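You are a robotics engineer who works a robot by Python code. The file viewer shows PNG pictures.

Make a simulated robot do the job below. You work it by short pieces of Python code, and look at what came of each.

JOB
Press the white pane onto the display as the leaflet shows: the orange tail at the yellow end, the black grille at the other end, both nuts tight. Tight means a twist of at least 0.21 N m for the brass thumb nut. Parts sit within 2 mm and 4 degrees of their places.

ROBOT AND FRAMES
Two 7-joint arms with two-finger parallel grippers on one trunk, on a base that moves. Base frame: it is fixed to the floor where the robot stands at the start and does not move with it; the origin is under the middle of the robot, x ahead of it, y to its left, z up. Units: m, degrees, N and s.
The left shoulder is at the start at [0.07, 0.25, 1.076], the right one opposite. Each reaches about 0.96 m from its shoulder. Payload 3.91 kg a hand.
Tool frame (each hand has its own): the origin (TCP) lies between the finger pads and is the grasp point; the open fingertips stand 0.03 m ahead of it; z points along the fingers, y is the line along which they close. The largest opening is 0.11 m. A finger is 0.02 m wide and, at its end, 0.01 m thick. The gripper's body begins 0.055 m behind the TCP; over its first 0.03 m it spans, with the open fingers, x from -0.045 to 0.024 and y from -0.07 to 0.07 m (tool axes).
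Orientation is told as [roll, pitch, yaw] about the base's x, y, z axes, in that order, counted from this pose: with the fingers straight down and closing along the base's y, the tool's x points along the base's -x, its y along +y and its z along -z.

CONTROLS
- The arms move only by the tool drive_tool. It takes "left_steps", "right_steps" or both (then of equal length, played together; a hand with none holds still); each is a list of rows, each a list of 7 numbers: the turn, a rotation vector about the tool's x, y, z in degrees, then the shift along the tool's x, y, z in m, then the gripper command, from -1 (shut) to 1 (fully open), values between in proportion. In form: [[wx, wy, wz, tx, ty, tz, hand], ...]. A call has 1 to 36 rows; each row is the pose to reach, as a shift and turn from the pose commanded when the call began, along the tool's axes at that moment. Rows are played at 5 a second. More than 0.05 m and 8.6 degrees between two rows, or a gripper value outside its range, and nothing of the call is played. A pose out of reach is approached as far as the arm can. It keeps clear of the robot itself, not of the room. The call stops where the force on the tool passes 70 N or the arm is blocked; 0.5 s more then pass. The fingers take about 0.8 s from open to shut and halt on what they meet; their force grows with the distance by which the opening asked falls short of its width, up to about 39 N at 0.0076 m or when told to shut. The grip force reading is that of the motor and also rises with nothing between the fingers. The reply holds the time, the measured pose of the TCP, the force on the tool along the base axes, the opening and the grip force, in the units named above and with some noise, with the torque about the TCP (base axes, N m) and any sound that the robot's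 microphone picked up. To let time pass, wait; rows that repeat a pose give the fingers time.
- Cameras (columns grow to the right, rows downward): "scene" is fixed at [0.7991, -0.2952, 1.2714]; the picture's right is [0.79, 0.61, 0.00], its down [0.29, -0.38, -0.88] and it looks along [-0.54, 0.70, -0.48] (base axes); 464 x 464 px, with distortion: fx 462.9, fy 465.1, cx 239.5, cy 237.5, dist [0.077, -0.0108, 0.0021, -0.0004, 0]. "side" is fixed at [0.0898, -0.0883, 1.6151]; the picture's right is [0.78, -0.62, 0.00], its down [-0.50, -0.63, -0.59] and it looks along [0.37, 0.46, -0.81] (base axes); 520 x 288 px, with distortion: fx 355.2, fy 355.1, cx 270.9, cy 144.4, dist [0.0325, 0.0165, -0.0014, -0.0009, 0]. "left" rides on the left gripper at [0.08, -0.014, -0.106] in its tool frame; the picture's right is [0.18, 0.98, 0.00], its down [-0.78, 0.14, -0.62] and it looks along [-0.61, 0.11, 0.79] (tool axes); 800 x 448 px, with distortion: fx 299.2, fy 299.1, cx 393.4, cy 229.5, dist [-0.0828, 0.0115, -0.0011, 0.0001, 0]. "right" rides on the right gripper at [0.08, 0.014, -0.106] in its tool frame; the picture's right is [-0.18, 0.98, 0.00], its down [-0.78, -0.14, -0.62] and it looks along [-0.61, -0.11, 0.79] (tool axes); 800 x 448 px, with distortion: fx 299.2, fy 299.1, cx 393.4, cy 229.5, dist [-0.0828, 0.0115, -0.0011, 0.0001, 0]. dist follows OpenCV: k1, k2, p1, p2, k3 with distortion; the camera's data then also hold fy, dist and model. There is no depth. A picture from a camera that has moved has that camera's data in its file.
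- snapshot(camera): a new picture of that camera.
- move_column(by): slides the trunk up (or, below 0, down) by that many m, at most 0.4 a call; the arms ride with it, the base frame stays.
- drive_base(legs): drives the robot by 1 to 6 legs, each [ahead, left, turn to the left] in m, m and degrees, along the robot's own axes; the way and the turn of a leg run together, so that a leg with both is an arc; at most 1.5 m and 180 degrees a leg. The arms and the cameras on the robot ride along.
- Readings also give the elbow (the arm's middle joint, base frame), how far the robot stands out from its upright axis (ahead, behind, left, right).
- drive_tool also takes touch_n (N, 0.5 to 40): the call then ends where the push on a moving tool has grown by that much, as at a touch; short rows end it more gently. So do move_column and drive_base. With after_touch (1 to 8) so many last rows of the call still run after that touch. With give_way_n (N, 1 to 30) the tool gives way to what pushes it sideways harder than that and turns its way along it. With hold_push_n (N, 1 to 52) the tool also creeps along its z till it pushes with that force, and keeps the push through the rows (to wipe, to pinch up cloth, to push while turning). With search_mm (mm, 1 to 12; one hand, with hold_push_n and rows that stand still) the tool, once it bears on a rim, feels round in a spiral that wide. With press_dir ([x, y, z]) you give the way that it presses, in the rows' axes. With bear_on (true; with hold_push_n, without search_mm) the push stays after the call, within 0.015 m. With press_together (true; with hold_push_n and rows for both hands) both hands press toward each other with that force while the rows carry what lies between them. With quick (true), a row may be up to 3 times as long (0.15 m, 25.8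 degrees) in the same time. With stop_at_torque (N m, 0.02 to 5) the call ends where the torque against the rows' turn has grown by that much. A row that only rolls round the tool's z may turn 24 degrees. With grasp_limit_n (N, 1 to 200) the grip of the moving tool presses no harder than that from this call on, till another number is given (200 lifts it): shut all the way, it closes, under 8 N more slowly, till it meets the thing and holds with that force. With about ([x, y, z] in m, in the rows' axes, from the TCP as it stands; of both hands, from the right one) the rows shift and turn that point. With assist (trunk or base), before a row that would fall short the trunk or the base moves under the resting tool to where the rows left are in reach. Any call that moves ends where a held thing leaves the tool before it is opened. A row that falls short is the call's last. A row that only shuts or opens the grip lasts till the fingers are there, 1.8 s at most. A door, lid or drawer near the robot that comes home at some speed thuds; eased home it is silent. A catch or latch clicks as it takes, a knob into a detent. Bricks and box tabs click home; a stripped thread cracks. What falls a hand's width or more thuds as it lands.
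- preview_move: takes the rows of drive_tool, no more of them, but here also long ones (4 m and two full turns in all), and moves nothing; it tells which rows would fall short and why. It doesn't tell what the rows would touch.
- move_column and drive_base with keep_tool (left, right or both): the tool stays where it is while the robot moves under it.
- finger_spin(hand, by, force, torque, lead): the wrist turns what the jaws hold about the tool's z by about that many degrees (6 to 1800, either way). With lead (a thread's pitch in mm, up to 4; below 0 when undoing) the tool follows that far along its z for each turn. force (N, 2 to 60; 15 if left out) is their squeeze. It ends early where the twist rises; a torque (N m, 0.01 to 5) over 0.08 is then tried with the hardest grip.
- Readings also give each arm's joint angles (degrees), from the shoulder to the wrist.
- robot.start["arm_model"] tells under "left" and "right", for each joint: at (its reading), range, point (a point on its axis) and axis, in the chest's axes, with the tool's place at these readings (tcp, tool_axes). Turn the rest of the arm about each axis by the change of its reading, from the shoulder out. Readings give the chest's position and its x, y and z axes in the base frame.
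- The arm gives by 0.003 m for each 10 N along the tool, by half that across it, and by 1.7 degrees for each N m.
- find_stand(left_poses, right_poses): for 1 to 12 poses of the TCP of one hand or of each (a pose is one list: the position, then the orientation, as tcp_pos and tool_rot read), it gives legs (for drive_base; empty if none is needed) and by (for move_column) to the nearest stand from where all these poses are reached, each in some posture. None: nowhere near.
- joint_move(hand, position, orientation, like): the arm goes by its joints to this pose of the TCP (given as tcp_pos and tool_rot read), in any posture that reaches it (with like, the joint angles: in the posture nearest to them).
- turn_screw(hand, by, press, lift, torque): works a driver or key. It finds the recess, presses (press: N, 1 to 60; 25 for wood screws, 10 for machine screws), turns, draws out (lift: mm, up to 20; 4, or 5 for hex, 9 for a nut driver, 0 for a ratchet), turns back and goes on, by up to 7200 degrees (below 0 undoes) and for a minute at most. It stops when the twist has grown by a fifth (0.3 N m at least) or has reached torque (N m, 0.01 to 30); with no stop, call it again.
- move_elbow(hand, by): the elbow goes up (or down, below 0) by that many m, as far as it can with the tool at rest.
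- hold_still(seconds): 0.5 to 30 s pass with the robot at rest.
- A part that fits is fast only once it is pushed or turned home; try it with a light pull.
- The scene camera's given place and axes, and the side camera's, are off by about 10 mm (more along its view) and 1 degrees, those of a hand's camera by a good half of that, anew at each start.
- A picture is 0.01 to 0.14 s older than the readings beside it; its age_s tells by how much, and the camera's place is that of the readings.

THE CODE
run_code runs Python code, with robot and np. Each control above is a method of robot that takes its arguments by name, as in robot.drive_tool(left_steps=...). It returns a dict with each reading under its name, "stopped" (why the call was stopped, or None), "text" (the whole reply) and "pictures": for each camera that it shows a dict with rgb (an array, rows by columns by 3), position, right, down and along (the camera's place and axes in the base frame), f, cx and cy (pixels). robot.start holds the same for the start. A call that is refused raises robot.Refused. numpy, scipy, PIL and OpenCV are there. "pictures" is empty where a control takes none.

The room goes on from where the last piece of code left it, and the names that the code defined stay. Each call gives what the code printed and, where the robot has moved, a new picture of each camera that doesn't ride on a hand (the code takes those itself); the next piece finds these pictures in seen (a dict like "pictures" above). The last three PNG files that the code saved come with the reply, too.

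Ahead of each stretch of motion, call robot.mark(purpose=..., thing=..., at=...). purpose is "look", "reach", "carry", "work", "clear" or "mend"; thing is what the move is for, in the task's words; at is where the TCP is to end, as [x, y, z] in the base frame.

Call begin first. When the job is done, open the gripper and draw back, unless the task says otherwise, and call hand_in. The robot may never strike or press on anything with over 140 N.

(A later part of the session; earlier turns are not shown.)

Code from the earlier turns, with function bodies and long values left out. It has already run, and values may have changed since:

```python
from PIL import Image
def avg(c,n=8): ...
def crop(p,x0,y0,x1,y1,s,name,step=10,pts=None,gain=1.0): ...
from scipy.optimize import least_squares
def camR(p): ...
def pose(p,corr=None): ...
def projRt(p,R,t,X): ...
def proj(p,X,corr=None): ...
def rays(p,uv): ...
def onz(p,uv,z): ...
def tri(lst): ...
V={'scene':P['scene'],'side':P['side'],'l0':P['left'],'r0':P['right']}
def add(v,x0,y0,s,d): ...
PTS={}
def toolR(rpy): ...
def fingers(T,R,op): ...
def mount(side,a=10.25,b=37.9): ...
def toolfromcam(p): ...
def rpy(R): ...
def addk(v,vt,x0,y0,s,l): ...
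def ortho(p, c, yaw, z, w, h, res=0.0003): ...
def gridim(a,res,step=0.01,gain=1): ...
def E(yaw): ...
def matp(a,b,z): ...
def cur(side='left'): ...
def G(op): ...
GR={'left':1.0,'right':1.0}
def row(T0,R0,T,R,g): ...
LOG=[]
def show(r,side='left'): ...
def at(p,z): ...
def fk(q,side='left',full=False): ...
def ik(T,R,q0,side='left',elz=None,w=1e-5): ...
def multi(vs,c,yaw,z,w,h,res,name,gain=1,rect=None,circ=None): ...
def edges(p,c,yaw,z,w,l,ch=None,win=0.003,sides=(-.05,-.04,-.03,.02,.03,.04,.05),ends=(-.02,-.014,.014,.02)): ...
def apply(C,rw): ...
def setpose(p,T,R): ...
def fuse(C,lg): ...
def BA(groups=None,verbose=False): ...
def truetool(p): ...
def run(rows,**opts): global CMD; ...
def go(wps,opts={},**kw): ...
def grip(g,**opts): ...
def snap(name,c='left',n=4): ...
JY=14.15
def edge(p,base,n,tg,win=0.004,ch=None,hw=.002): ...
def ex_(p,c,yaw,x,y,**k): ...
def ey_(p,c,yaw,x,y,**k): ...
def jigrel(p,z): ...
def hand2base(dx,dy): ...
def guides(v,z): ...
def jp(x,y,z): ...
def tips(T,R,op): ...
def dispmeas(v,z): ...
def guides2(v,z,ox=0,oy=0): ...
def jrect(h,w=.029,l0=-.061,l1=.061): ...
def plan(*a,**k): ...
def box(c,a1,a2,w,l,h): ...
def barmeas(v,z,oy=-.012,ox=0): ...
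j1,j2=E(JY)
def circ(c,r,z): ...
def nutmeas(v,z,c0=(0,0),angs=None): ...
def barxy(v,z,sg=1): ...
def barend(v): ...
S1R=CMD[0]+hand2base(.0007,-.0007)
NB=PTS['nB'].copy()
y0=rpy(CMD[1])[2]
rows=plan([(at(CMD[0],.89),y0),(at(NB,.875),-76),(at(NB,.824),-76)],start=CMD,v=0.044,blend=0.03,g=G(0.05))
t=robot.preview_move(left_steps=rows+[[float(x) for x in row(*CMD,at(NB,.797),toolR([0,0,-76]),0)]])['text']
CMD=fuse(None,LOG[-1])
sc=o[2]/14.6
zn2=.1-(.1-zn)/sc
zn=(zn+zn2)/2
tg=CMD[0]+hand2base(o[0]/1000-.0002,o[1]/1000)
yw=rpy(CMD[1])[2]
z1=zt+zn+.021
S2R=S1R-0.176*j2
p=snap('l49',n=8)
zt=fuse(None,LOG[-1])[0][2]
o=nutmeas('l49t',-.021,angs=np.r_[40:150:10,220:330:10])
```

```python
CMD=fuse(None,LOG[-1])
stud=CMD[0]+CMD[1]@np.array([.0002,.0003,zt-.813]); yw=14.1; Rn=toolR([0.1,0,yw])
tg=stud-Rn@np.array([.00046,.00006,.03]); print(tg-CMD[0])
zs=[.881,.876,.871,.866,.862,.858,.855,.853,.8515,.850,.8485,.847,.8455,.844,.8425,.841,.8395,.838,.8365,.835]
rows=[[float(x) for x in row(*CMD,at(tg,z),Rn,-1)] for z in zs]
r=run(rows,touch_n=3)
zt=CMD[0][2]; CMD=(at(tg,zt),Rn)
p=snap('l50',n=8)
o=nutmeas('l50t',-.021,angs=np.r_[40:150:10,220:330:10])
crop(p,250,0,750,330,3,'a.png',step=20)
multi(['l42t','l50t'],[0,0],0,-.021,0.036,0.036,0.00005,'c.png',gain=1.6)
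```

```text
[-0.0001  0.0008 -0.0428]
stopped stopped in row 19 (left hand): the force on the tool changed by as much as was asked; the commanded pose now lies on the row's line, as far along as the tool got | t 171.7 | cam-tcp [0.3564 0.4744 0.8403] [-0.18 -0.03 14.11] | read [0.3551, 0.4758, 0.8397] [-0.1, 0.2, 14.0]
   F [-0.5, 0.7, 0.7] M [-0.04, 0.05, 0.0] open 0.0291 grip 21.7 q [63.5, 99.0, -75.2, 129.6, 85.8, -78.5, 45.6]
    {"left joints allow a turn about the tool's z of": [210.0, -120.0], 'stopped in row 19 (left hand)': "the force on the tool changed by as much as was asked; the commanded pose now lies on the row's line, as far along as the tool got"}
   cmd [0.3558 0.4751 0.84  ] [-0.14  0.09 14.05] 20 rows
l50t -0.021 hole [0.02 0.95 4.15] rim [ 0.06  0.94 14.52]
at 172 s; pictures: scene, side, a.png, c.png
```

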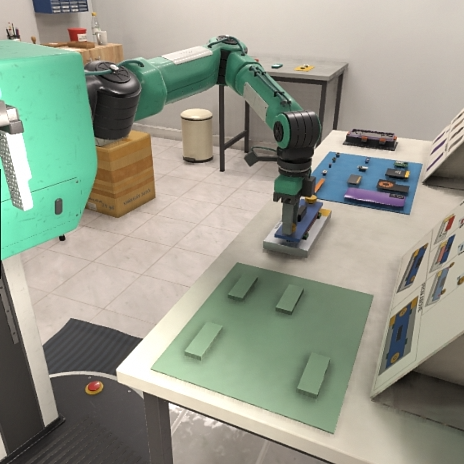

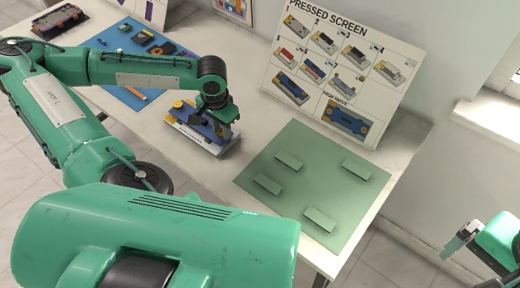

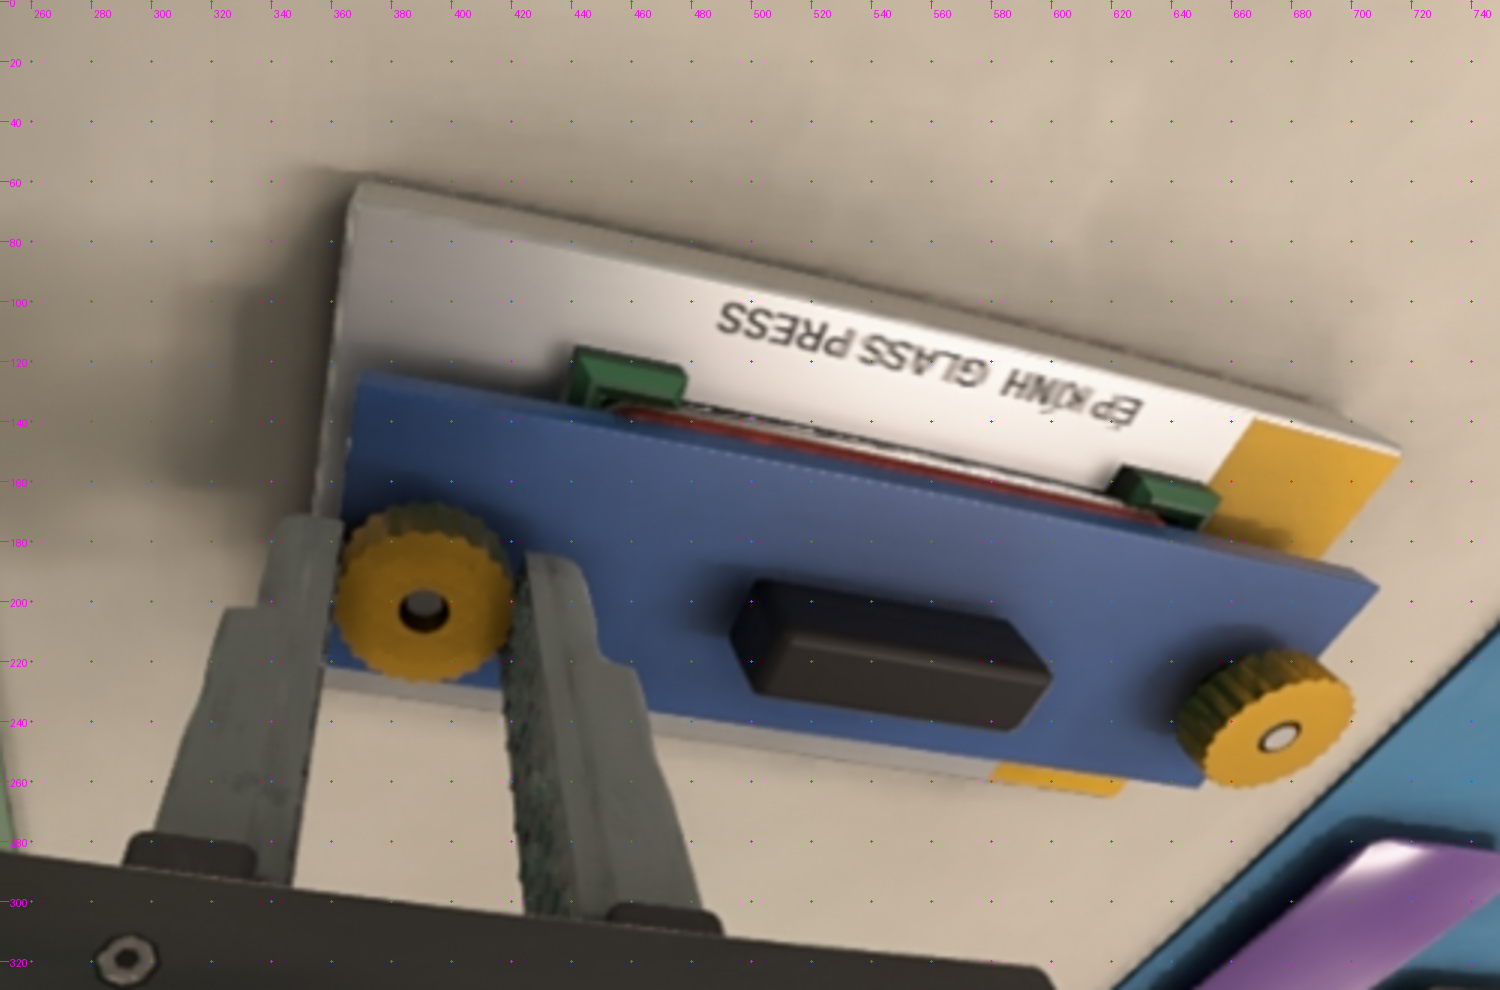

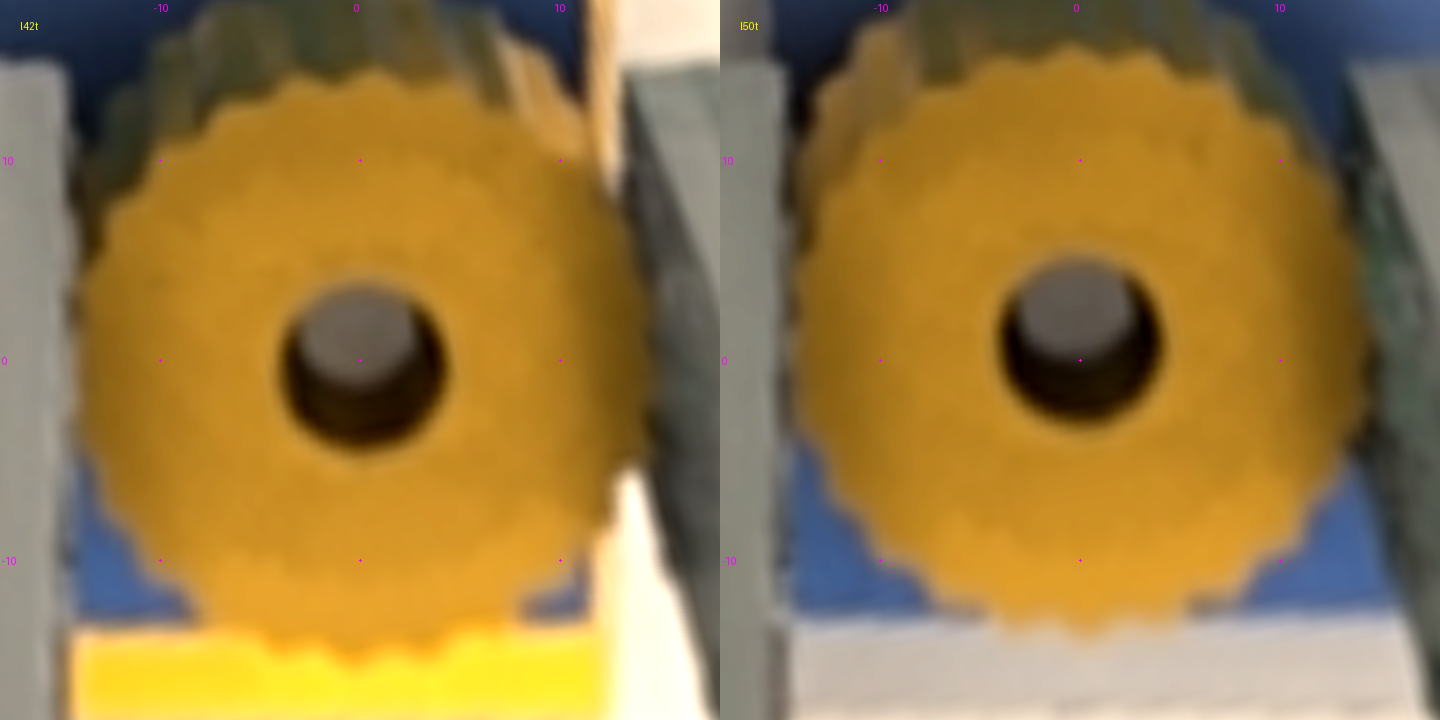

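```python
robot.mark(purpose='work',thing='second brass thumb nut',at=[*tg[:2],0.835])
r=robot.finger_spin(hand='left',by=1680,force=15,lead=1.25,torque=0.32)
show(r); print(r['text'][-400:]); CMD=fuse(None,LOG[-1]); GR['left']=G(r['left_opening'])
p=snap('l51',n=8); zt=CMD[0][2]
o=nutmeas('l51t',-.021)
crop(p,50,0,750,330,2,'a.png',step=20)
multi(['l45t','l51t'],[0,0],0,-.021,0.036,0.036,0.00005,'c.png',gain=1.6)
p=snap('s9','scene',12); crop(p,255,170,340,260,12,'b.png',pts=[proj(p,jrect(.0195,.029,-.103,.103))])
barend('s9')
```

```text
stopped the twist at the wrist rose to the torque asked for | t 239.8 | cam-tcp [0.3545 0.4754 0.8324] [ -0.59  -0.59 -54.64] | read [0.3548, 0.4758, 0.8317] [-0.6, -0.5, -54.6]
   F [0.7, 1.3, -0.4] M [0.0, -0.04, -0.01] open 0.0454 grip 0.0 q [17.2, 105.7, -37.5, 129.3, 90.2, -65.1, -22.9]
    {'left_mean force': [-0.58, -0.19, 0.28], 'right_mean force': [-0.01, -0.2, 0.27], 'fingers rolled': 1567.0, 'strokes': 12}
2, 84.1]
right_elbow: [0.3355, -0.5216, 1.2092]
trunk travel left (down, up): [-0.517, 0.423]
robot x, y, heading: [0.0021, -0.0023, -0.0]
stands out: [0.438, 0.29, 0.719, 0.595]
chest position: [0.0023, 0.0008, 1.0807]
chest axes: [[1.0, -0.0001, -0.0025], [0.0001, 1.0, -0.0009], [0.0025, 0.0009, 1.0]]
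fingers rolled: 1567.0
strokes: 12
stopped: the twist at the wrist rose to the torque asked for
l51t -0.021 hole [-0.04 -0.39  4.08] rim [-0.12 -0.63 14.61]
s9 bar end [-103.55, -105.75]
at 240 s; pictures: scene, side, a.png, c.png, b.png
```

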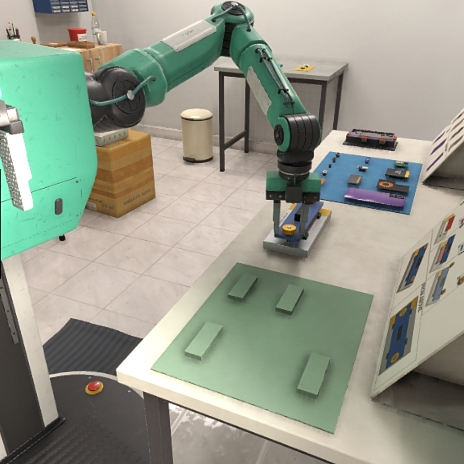

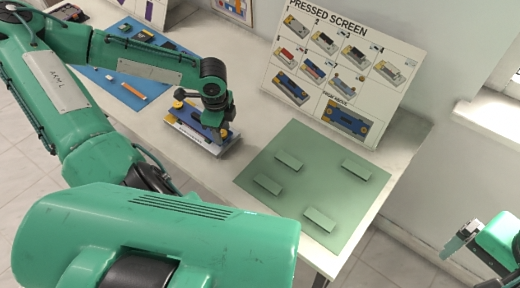

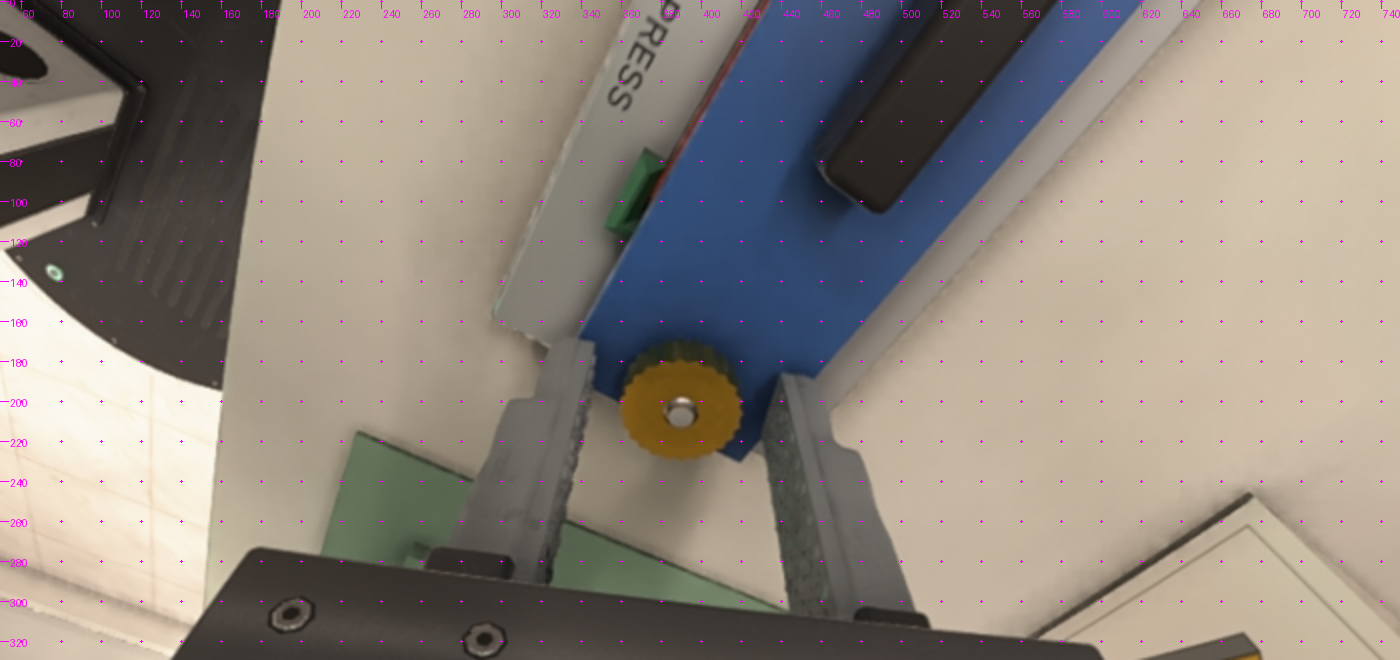

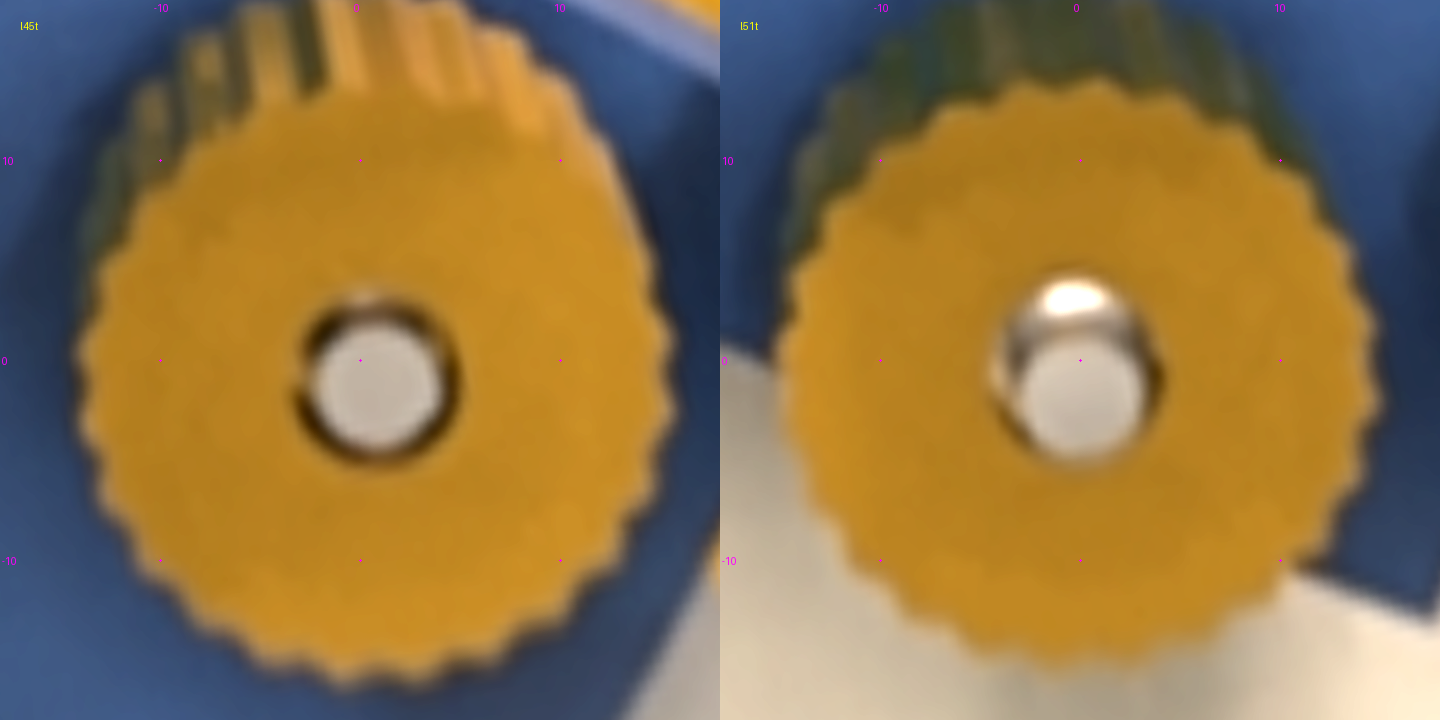

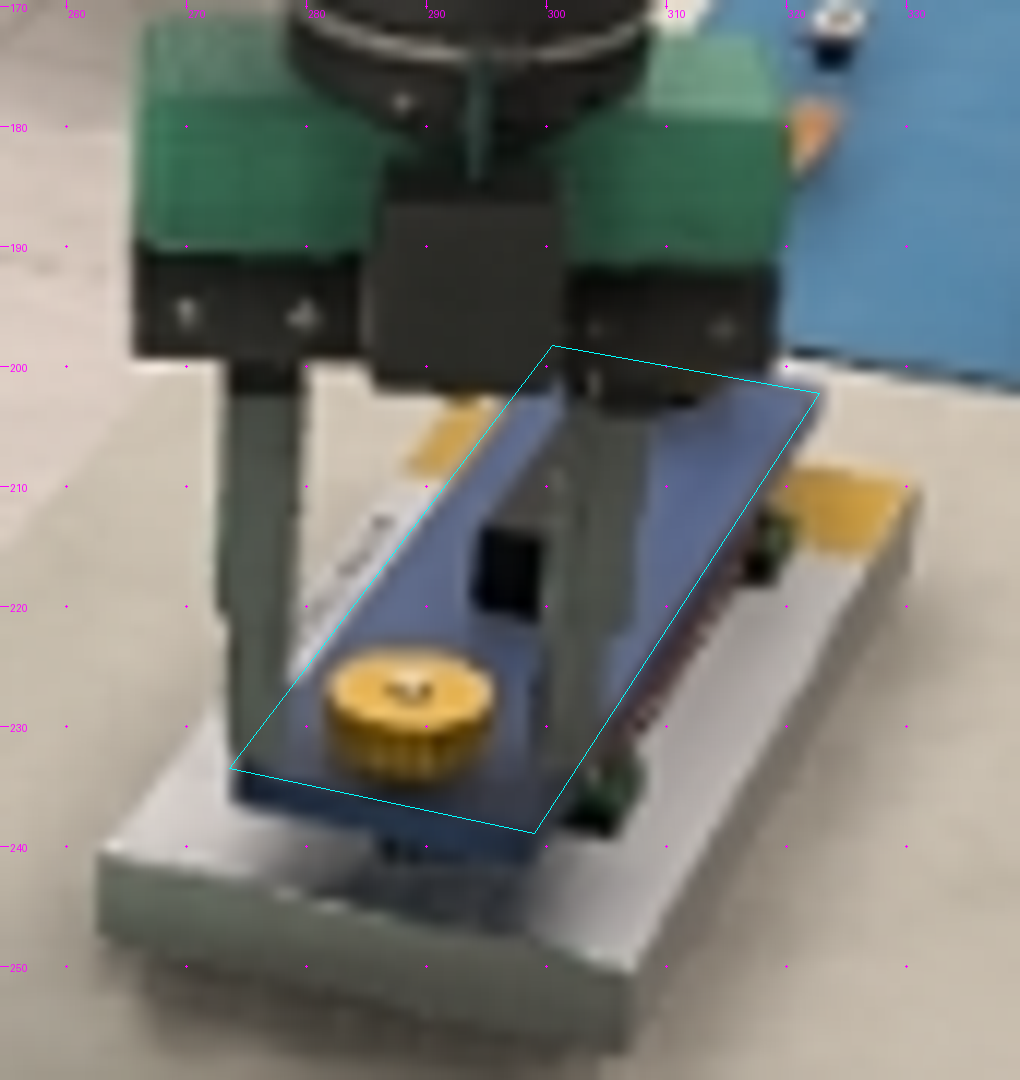

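```python
robot.mark(purpose='reach',thing='first brass thumb nut',at=[*S1R[:2],0.835])
y0=rpy(CMD[1])[2]
rows=plan([(at(CMD[0],.875),y0),(at(S1R,.875),14.3),(at(S1R,.853),14.3)],start=CMD,v=0.035,blend=0.018,g=G(0.05))
t=robot.preview_move(left_steps=rows)['text']; print(len(rows),t)
if 'every row' in t:
    r=run(rows)
    p=snap('l52'); zt=fuse(None,LOG[-1])[0][2]
    zn=.8135-zt
    multi(['l52t'],[0,0],0,zn,0.07,0.06,0.0001,'a.png',circ=[(0,0,.015),(0,0,.004)])
    o=nutmeas('l52t',zn)
```

```text
14 every row is in reach
stopped None | t 243.0 | cam-tcp [0.3102 0.6461 0.8551] [ 0.15 -0.33 14.15] | read [0.3108, 0.6459, 0.8537] [0.1, -0.2, 14.1]
   F [-0.2, -0.6, -0.4] M [0.01, 0.0, -0.01] open 0.0485 grip 0.1 q [23.3, 120.3, -56.6, 112.7, 108.2, -53.5, 10.3]
    {"left joints allow a turn about the tool's z of": [180.0, -200.0]}
   cmd [0.3102 0.6456 0.853 ] [ 0.   0.  14.3] 14 rows
l52t -0.04089883876996081 hole [ 0.7  -2.56  3.01] rim [ 0.54 -2.16 14.73]
at 243 s; pictures: scene, side, a.png
```

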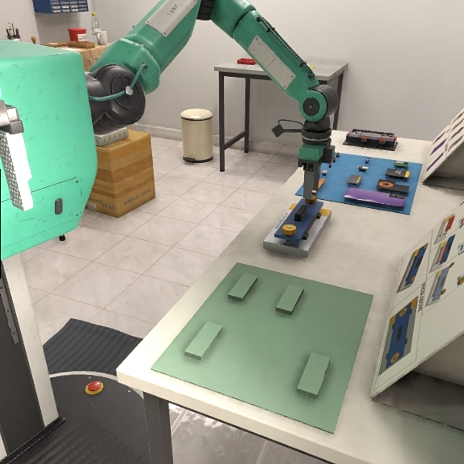

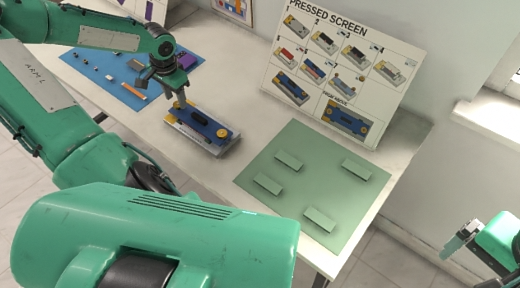

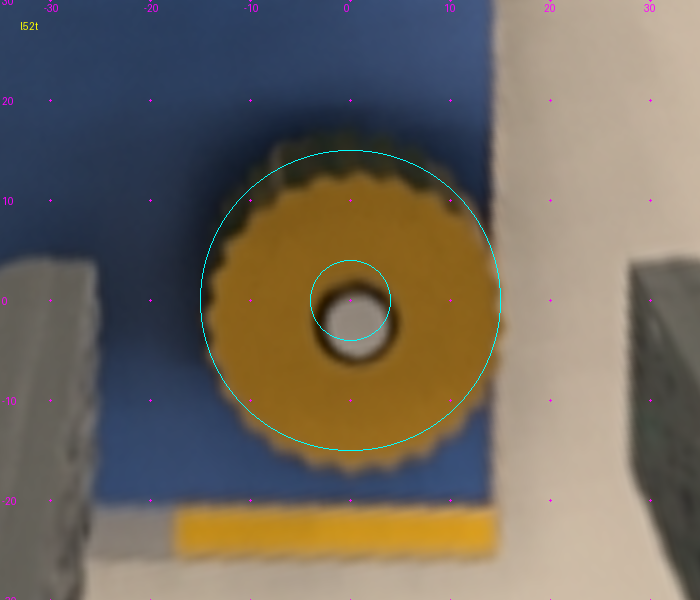

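```python
tg=CMD[0]+hand2base(.0003,-.0013); z1=CMD[0][2]-.0183
r=go([(at(tg,z1+.01),14.3),(at(tg,z1),14.3)],v=0.012,blend=0.004)
p=snap('l53'); o=nutmeas('l53t',-.021)
if np.hypot(*o[1][:2])<1.3:
    robot.mark(purpose='work',thing='first brass thumb nut',at=[*tg[:2],0.833])
    r=robot.finger_spin(hand='left',by=720,force=15,lead=1.25,torque=0.32)
    show(r); print(r['text'][-150:]); CMD=fuse(None,LOG[-1]); GR['left']=G(r['left_opening'])
    p=snap('l54',n=8); zt=CMD[0][2]
    o=nutmeas('l54t',-.021)
    crop(p,50,0,750,330,2,'a.png',step=20)
    multi(['l51t','l54t'],[0,0],0,-.021,0.036,0.036,0.00005,'c.png',gain=1.6)
    p=snap('s10','scene',12); crop(p,255,170,340,260,12,'b.png',pts=[proj(p,jrect(.0195,.029,-.103,.103))])
    barend('s10')
```

```text
stopped None | t 244.1 | cam-tcp [0.3122 0.648  0.8378] [ 0.08 -0.44 14.09] | read [0.3128, 0.6468, 0.8372] [0.1, -0.2, 14.1]
   F [-0.7, 0.5, -0.5] M [0.0, 0.03, 0.02] open 0.0485 grip 0.1 q [22.4, 118.6, -57.4, 112.0, 106.6, -52.1, 11.0]
    {"left joints allow a turn about the tool's z of": [180.0, -200.0]}
   cmd [0.3114 0.6462 0.8347] [ 0.   0.  14.3] 4 rows
l53t -0.021 hole [-0.73  0.94  2.96] rim [-0.83  1.28 14.42]
at 244 s; pictures: scene, side
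```

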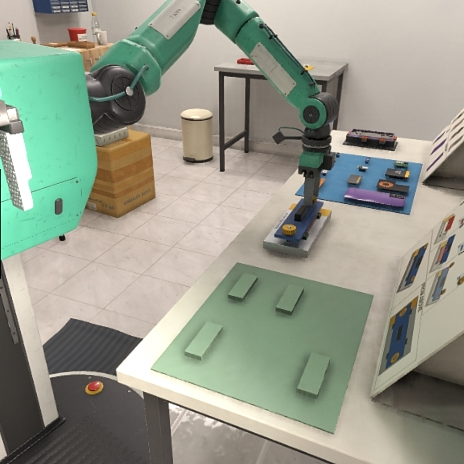

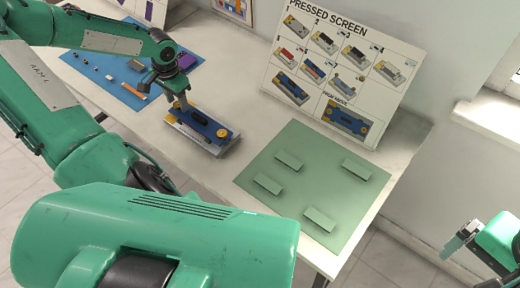

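```python
nutmeas('l53t',-.0226)
robot.mark(purpose='work',thing='first brass thumb nut',at=[*tg[:2],0.834])
r=robot.finger_spin(hand='left',by=720,force=15,lead=1.25,torque=0.32)
show(r); print(r['text'][-150:]); CMD=fuse(None,LOG[-1]); GR['left']=G(r['left_opening'])
p=snap('l54',n=8); zt=CMD[0][2]
o=nutmeas('l54t',-.021)
crop(p,50,0,750,330,2,'a.png',step=20)
multi(['l51t','l54t'],[0,0],0,-.021,0.036,0.036,0.00005,'c.png',gain=1.6)
p=snap('s10','scene',12); crop(p,255,170,340,260,12,'b.png',pts=[proj(p,jrect(.0195,.029,-.103,.103))])
barend('s10')
```

```text
l53t -0.0226 hole [-0.56 -0.11  3.  ] rim [-0.67  0.23 14.6 ]
stopped the twist at the wrist rose to the torque asked for | t 266.2 | cam-tcp [0.3114 0.6481 0.8368] [ -0.04  -0.07 122.81] | read [0.3125, 0.6467, 0.8367] [0.0, 0.0, 122.8]
   F [-1.0, 0.1, 0.7] M [-0.03, 0.02, 0.02] open 0.0453 grip 0.0 q [11.3, 122.4, -52.9, 111.9, 113.4, -45.5, 116.3]
    {'left_mean force': [-0.06, -0.02, 0.42], 'right_mean force': [-0.22, -0.14, 0.18], 'fingers rolled': 191.0, 'strokes': 5}
-0.0024], [0.0001, 1.0, -0.0011], [0.0024, 0.0011, 1.0]]
fingers rolled: 191.0
strokes: 5
stopped: the twist at the wrist rose to the torque asked for
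l54t -0.021 hole [0.45 0.49 2.99] rim [ 0.41  0.86 14.46]
s10 bar end [-103.6, -105.65]
at 266 s; pictures: scene, side, a.png, c.png, b.png
```

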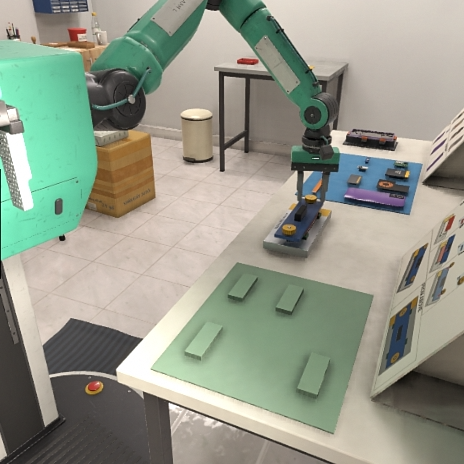

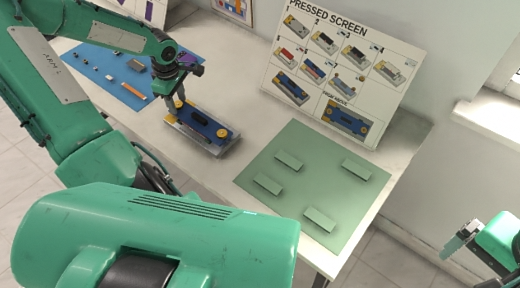

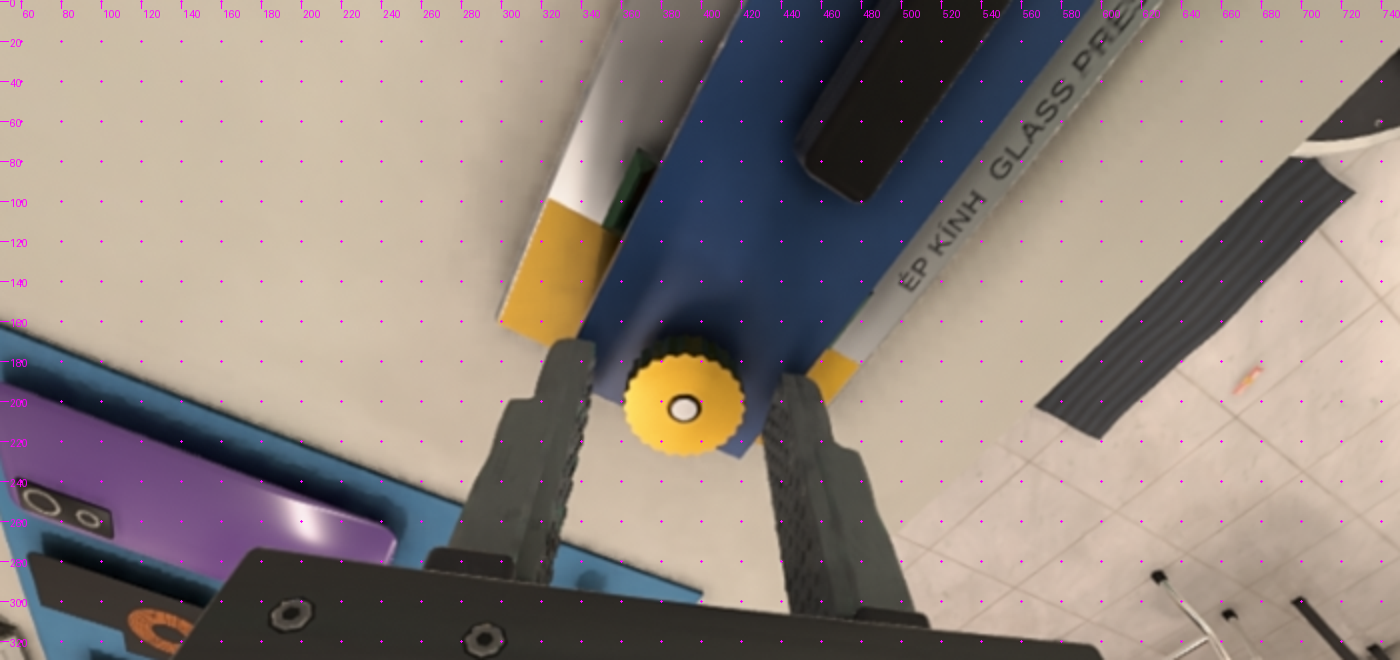

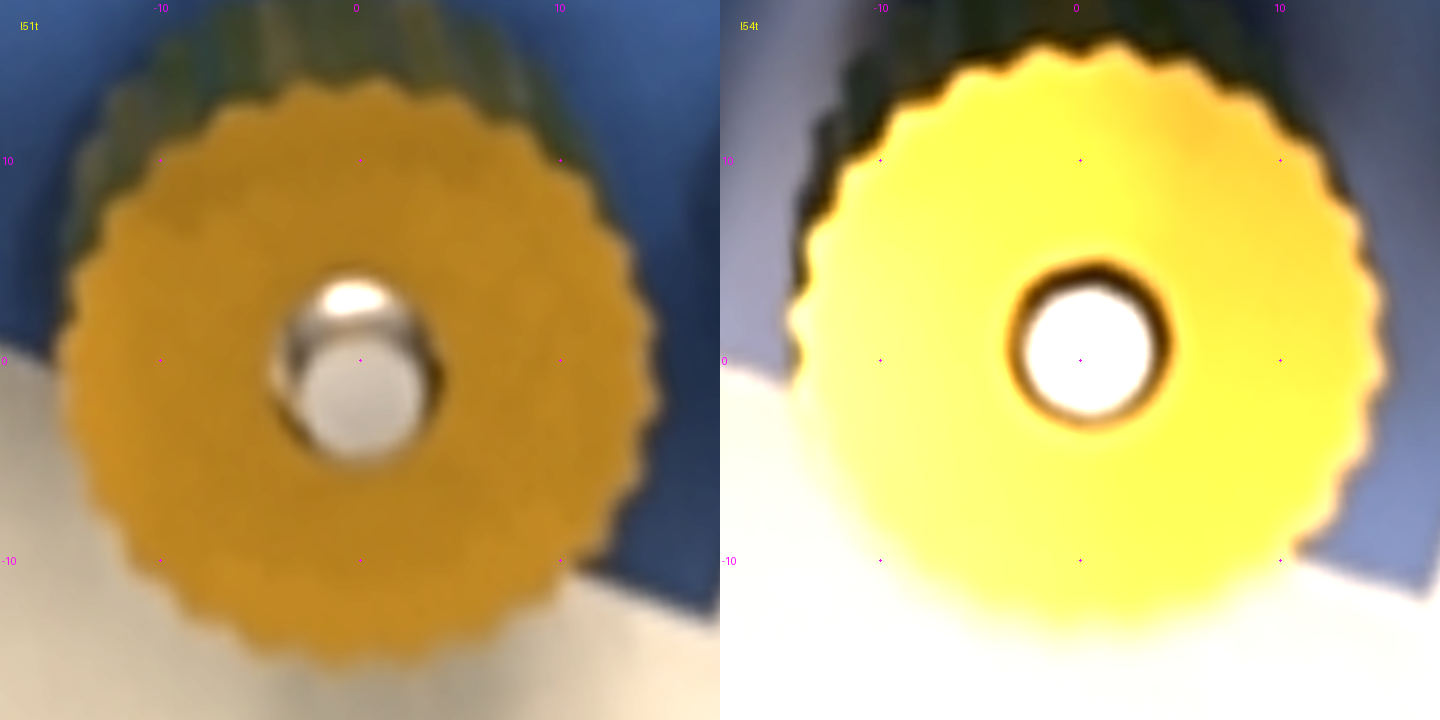

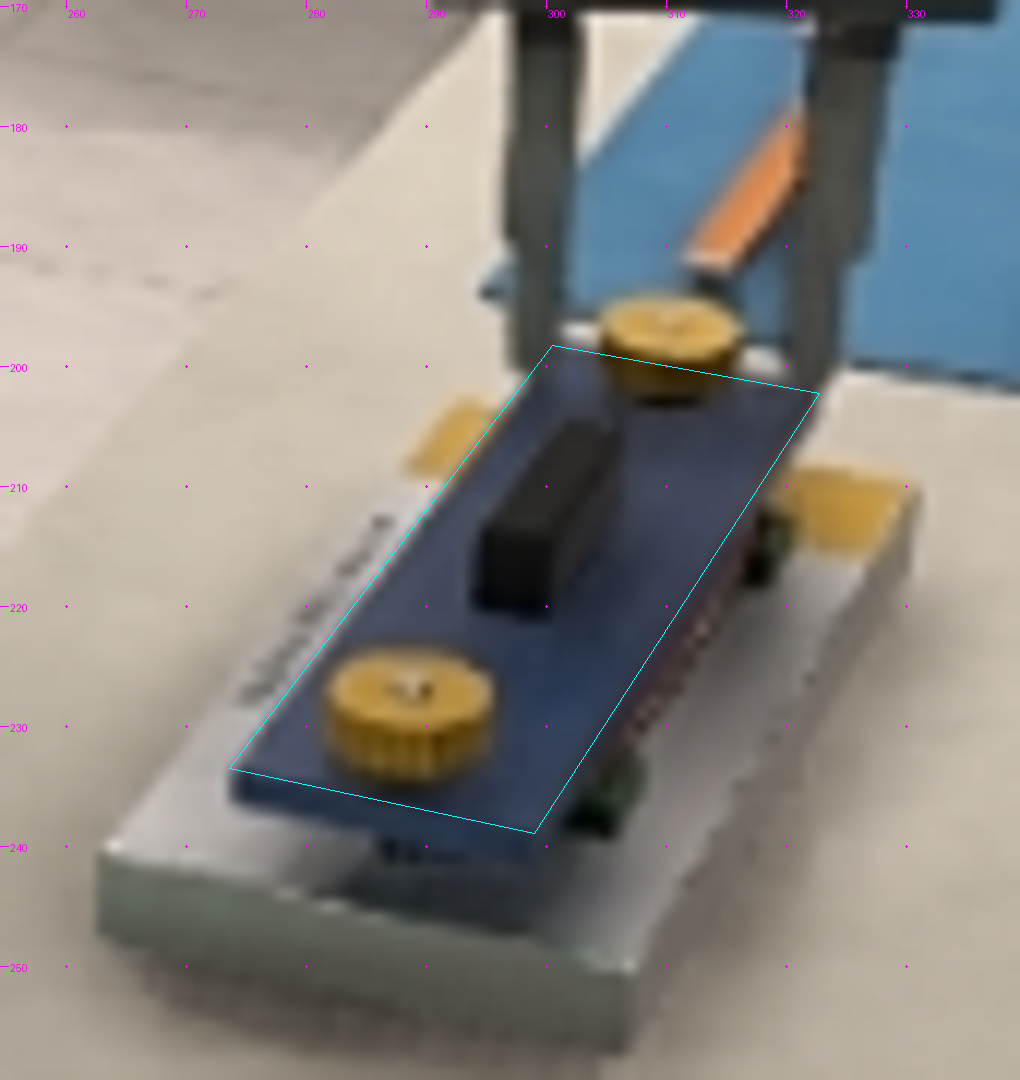

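```python
def cfit(p,c0,z,rad,win,angs=np.arange(0,360,6),ch=None):
    c=np.array([c0[0],c0[1],z])
    for it in range(3):
        q=[]
        for a in np.radians(angs):
            n=np.array([np.cos(a),np.sin(a),0]); t=np.array([-n[1],n[0],0])
            q.append((c+n*(rad+edge(p,c+n*rad,n,t,win=win,hw=.0003,ch=ch)))[:2])
        q=np.array(q); s=least_squares(lambda x:(np.linalg.norm(q-x[:2],axis=1)-x[2])/.0003,[*c[:2],rad],loss='soft_l1',x_scale=.001); c[:2]=s.x[:2]
    return s.x*1000
for v,z,c0,c1 in(('l43t',-.021,(-.2,-.2),(-.3,.45)),('l44t',-.021,(-.1,-1.4),(-.1,-1.35)),('l45t',-.021,(.8,-1.05),(.87,-1.3)),('l52t',-.0409,(.54,-2.2),(.7,-2.56)),('l53t',-.021,(-.8,1.3),(-.73,.94)),('l54t',-.021,(.4,.86),(.45,.5)),('l51t',-.021,(-.1,-.6),(.1,-1.8))):
    a=cfit(V[v],np.array(c0)/1000,z,.0146,.0012); b=cfit(V[v],np.array(c1)/1000,z,.003,.0007,ch=(0,0,1))
    print(v,a.round(2),b.round(2),'stud above nut',round((a[1]-b[1])*(100-z*1000)/81,2))
multi(['l54t'],[0,0],0,-.021,0.02,0.02,0.00003,'c.png',gain=1)
crop(V['l51'],280,60,500,250,6,'a.png',gain=1.3); crop(V['l54'],280,60,500,250,6,'b.png',gain=1.1)
ps=V['s10']
for v in('s6','s7','s10'):
    print(v,cfit(V[v],PTS['S1'],.8105,.0146,.004,ch=(1,0.5,-1.5)).round(2))
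print(cfit(ps,PTS['S2'],.8105,.0146,.004,ch=(1,0.5,-1.5)).round(2),PTS['S1'],PTS['S2'])
```

```text
l43t [-0.25 -0.17 14.67] [-0.28  0.47  3.  ] stud above nut -0.96
l44t [-0.07 -1.41 14.77] [-0.11 -1.35  3.03] stud above nut -0.08
l45t [ 0.86 -1.02 14.73] [ 0.87 -1.34  3.02] stud above nut 0.48
l52t [ 0.58 -2.17 14.71] [ 0.71 -2.58  3.03] stud above nut 0.72
l53t [-0.78  1.26 14.45] [-0.71  0.91  3.  ] stud above nut 0.51
l54t [ 0.4   0.91 14.51] [0.46 0.47 3.02] stud above nut 0.65
l51t [-0.06 -0.69 14.62] [ 0.09 -1.9   2.99] stud above nut 1.82
s6 [310.7  649.29  14.96]
s7 [312.4  646.05  15.16]
s10 [311.01 647.97  14.43]
[354.42 475.89  15.61] [0.3118 0.646  0.8116] [0.3551 0.4748 0.8116]
at 266 s; pictures: c.png, a.png, b.png
```

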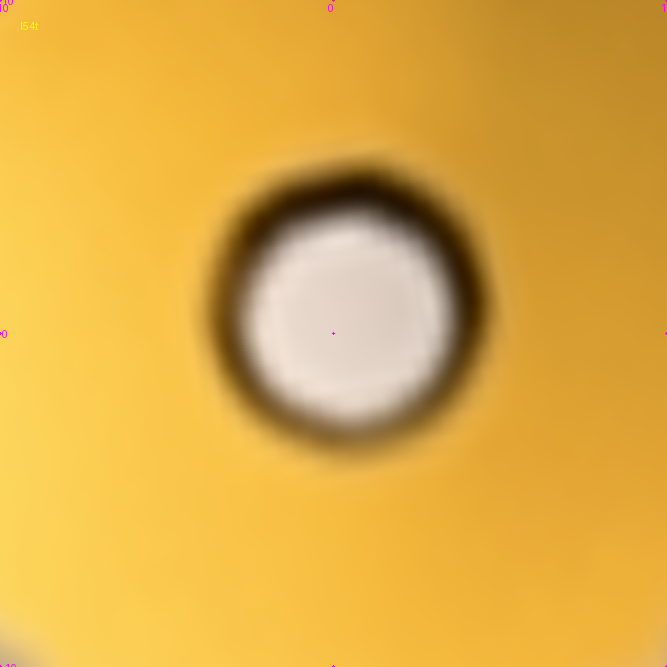

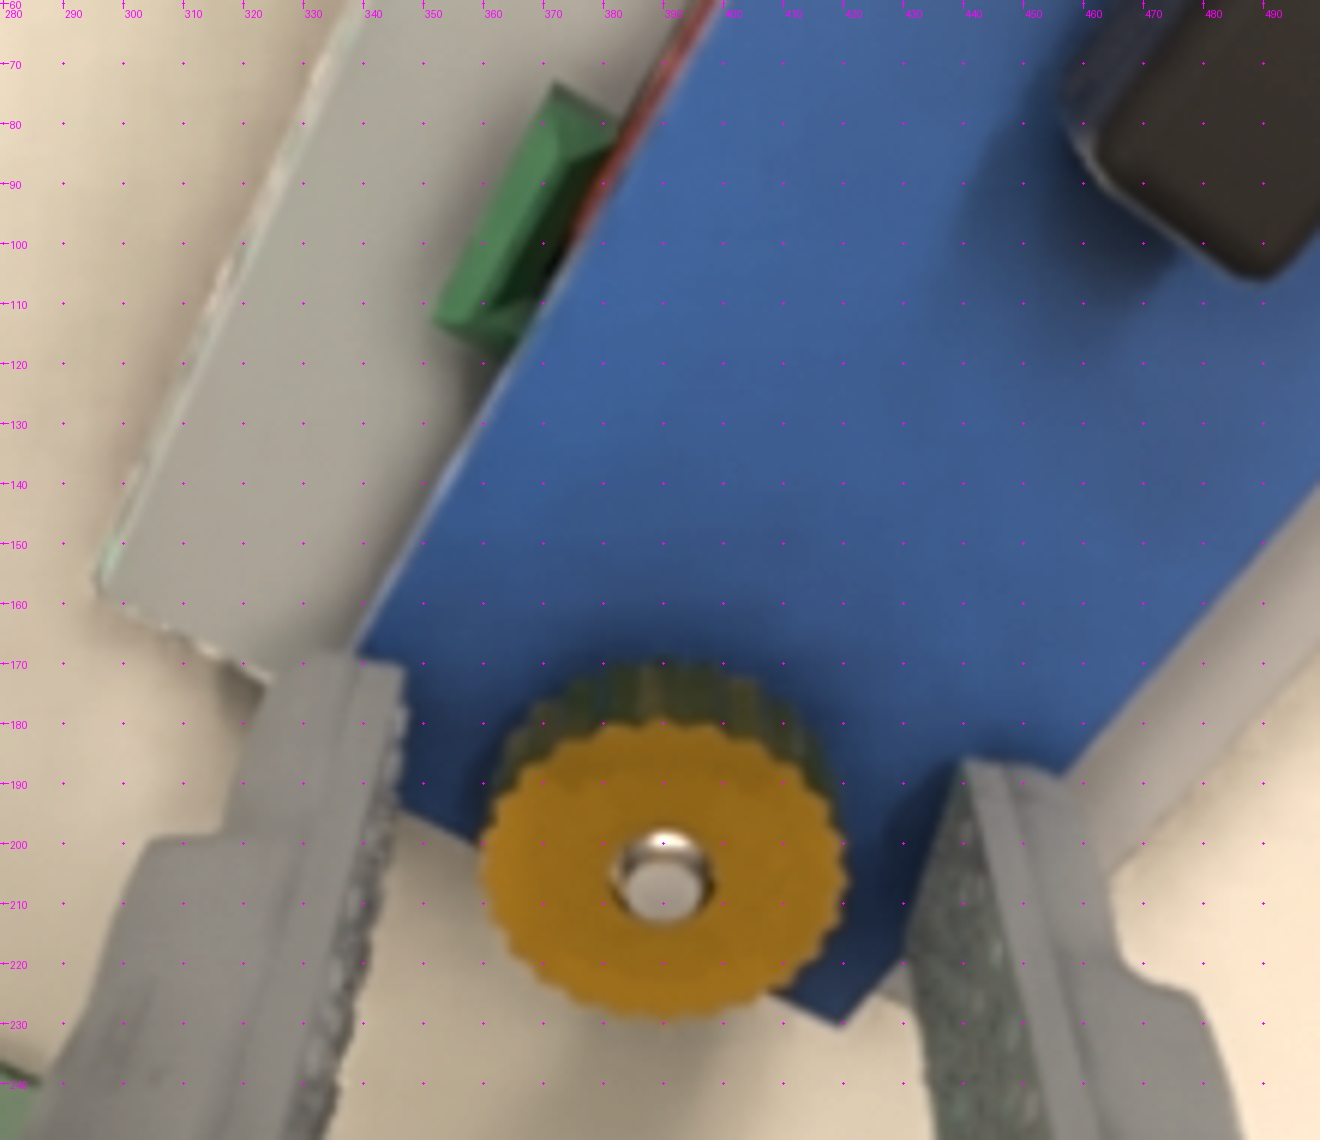

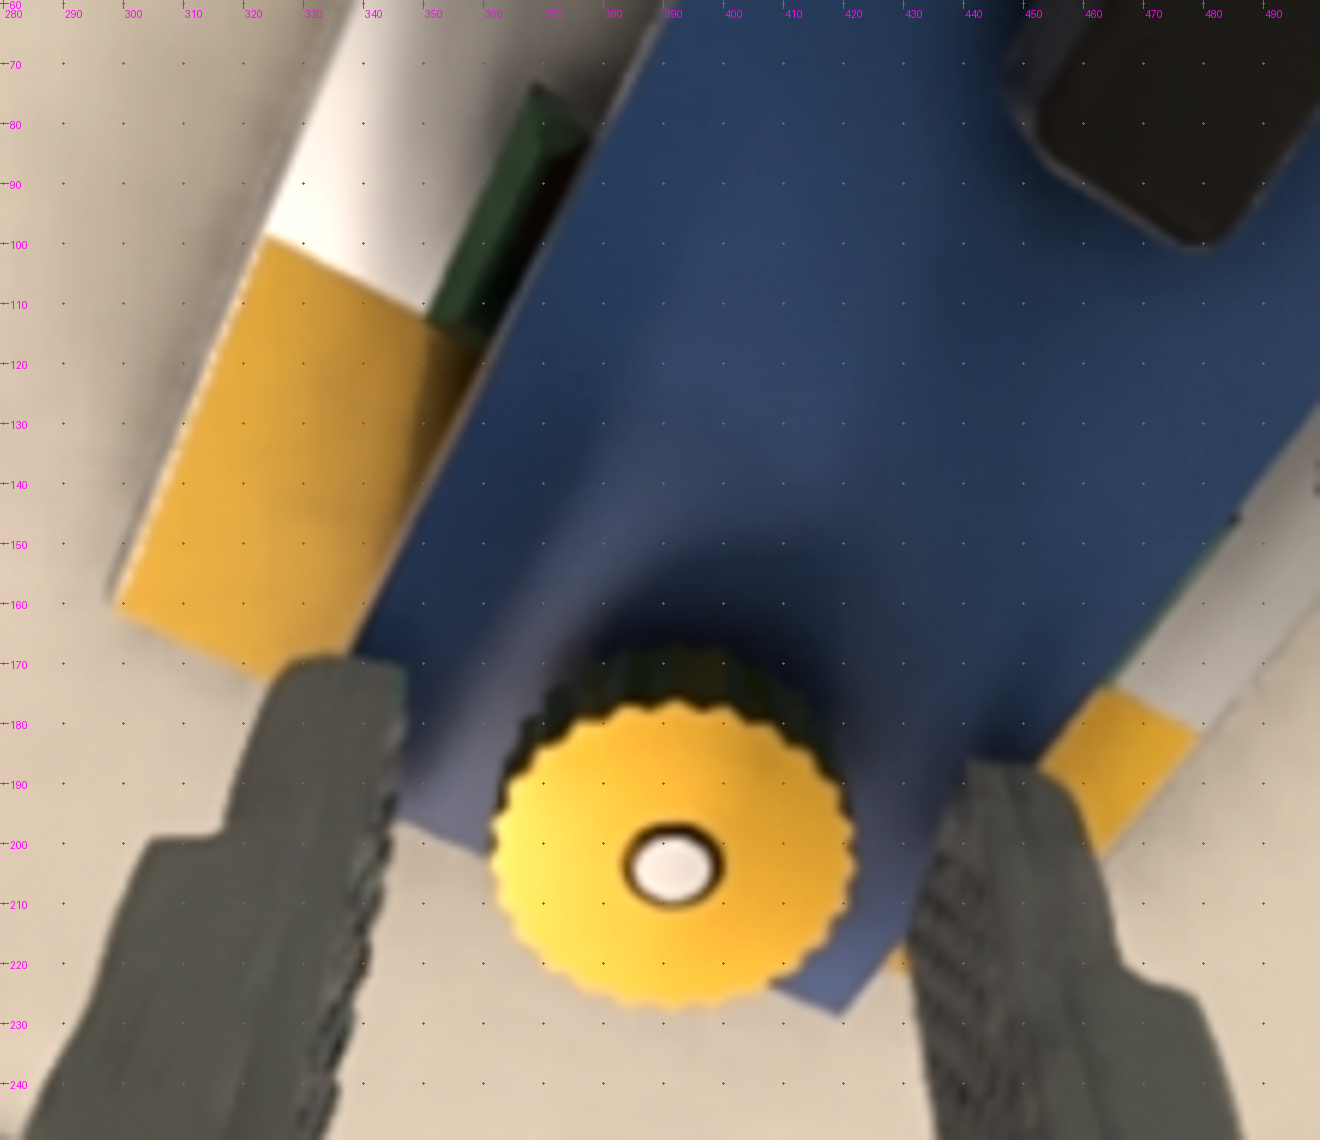

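```python
ps=snap('s11','scene',24)
def cmp(vs,x0,y0,x1,y1,s,name,gain=1):
    ims=[]
    for v in vs: crop(V[v],x0,y0,x1,y1,s,'t.png',step=5,gain=gain); ims.append(np.array(Image.open('t.png')))
    Image.fromarray(np.concatenate(ims,0)).save(name)
cmp(['s7','s11'],268,228,308,246,28,'a.png',1.3); cmp(['s6','s7','s11'],296,192,326,208,26,'b.png',1.3)
# bar edges and stud in each hand view, in jig axes
for v,sg,stud,z0 in(('l51t',-1,(.09,-1.9),-.021),('l54t',1,(.46,.47),-.021),('l45t',1,(.87,-1.34),-.021),('l44t',1,(-.11,-1.35),-.021)):
    p=V[v]; yawh=rpy(toolfromcam(V[v[:-1]])[1])[2]; a=JY-(yawh+90)
    u=proj(p,[[stud[0]/1000,stud[1]/1000,z0]])
    zs_={'l51t':-.0191,'l54t':-.0211,'l45t':-.0195,'l44t':-.0197}[v]
    s=onz(p,u,zs_)[0]
    c=at(s,zs_-.0165); cj=at(s,zs_-.0355)
    print(v,round(a,1),s)
    multi([v],c,a,c[2],0.11,0.1,0.00016,v+'.png',rect=(.058,.031),gain=1.3)
Image.fromarray(np.concatenate([np.concatenate([np.array(Image.open(v+'.png')) for v in vv],1) for vv in(('l51t','l54t'),('l45t','l44t'))],0)).save('c.png')
import os
for n in('a.png','b.png','c.png'): Image.open(n).copy().save(n)
```

```text
l51t -21.2 [-0.0001 -0.0006 -0.0191]
l54t -198.7 [ 0.0005  0.0004 -0.0211]
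l45t -28.9 [ 0.0007 -0.0003 -0.0195]
l44t -29.3 [-0.0003 -0.0005 -0.0197]
at 266 s; pictures: a.png, b.png, c.png
```

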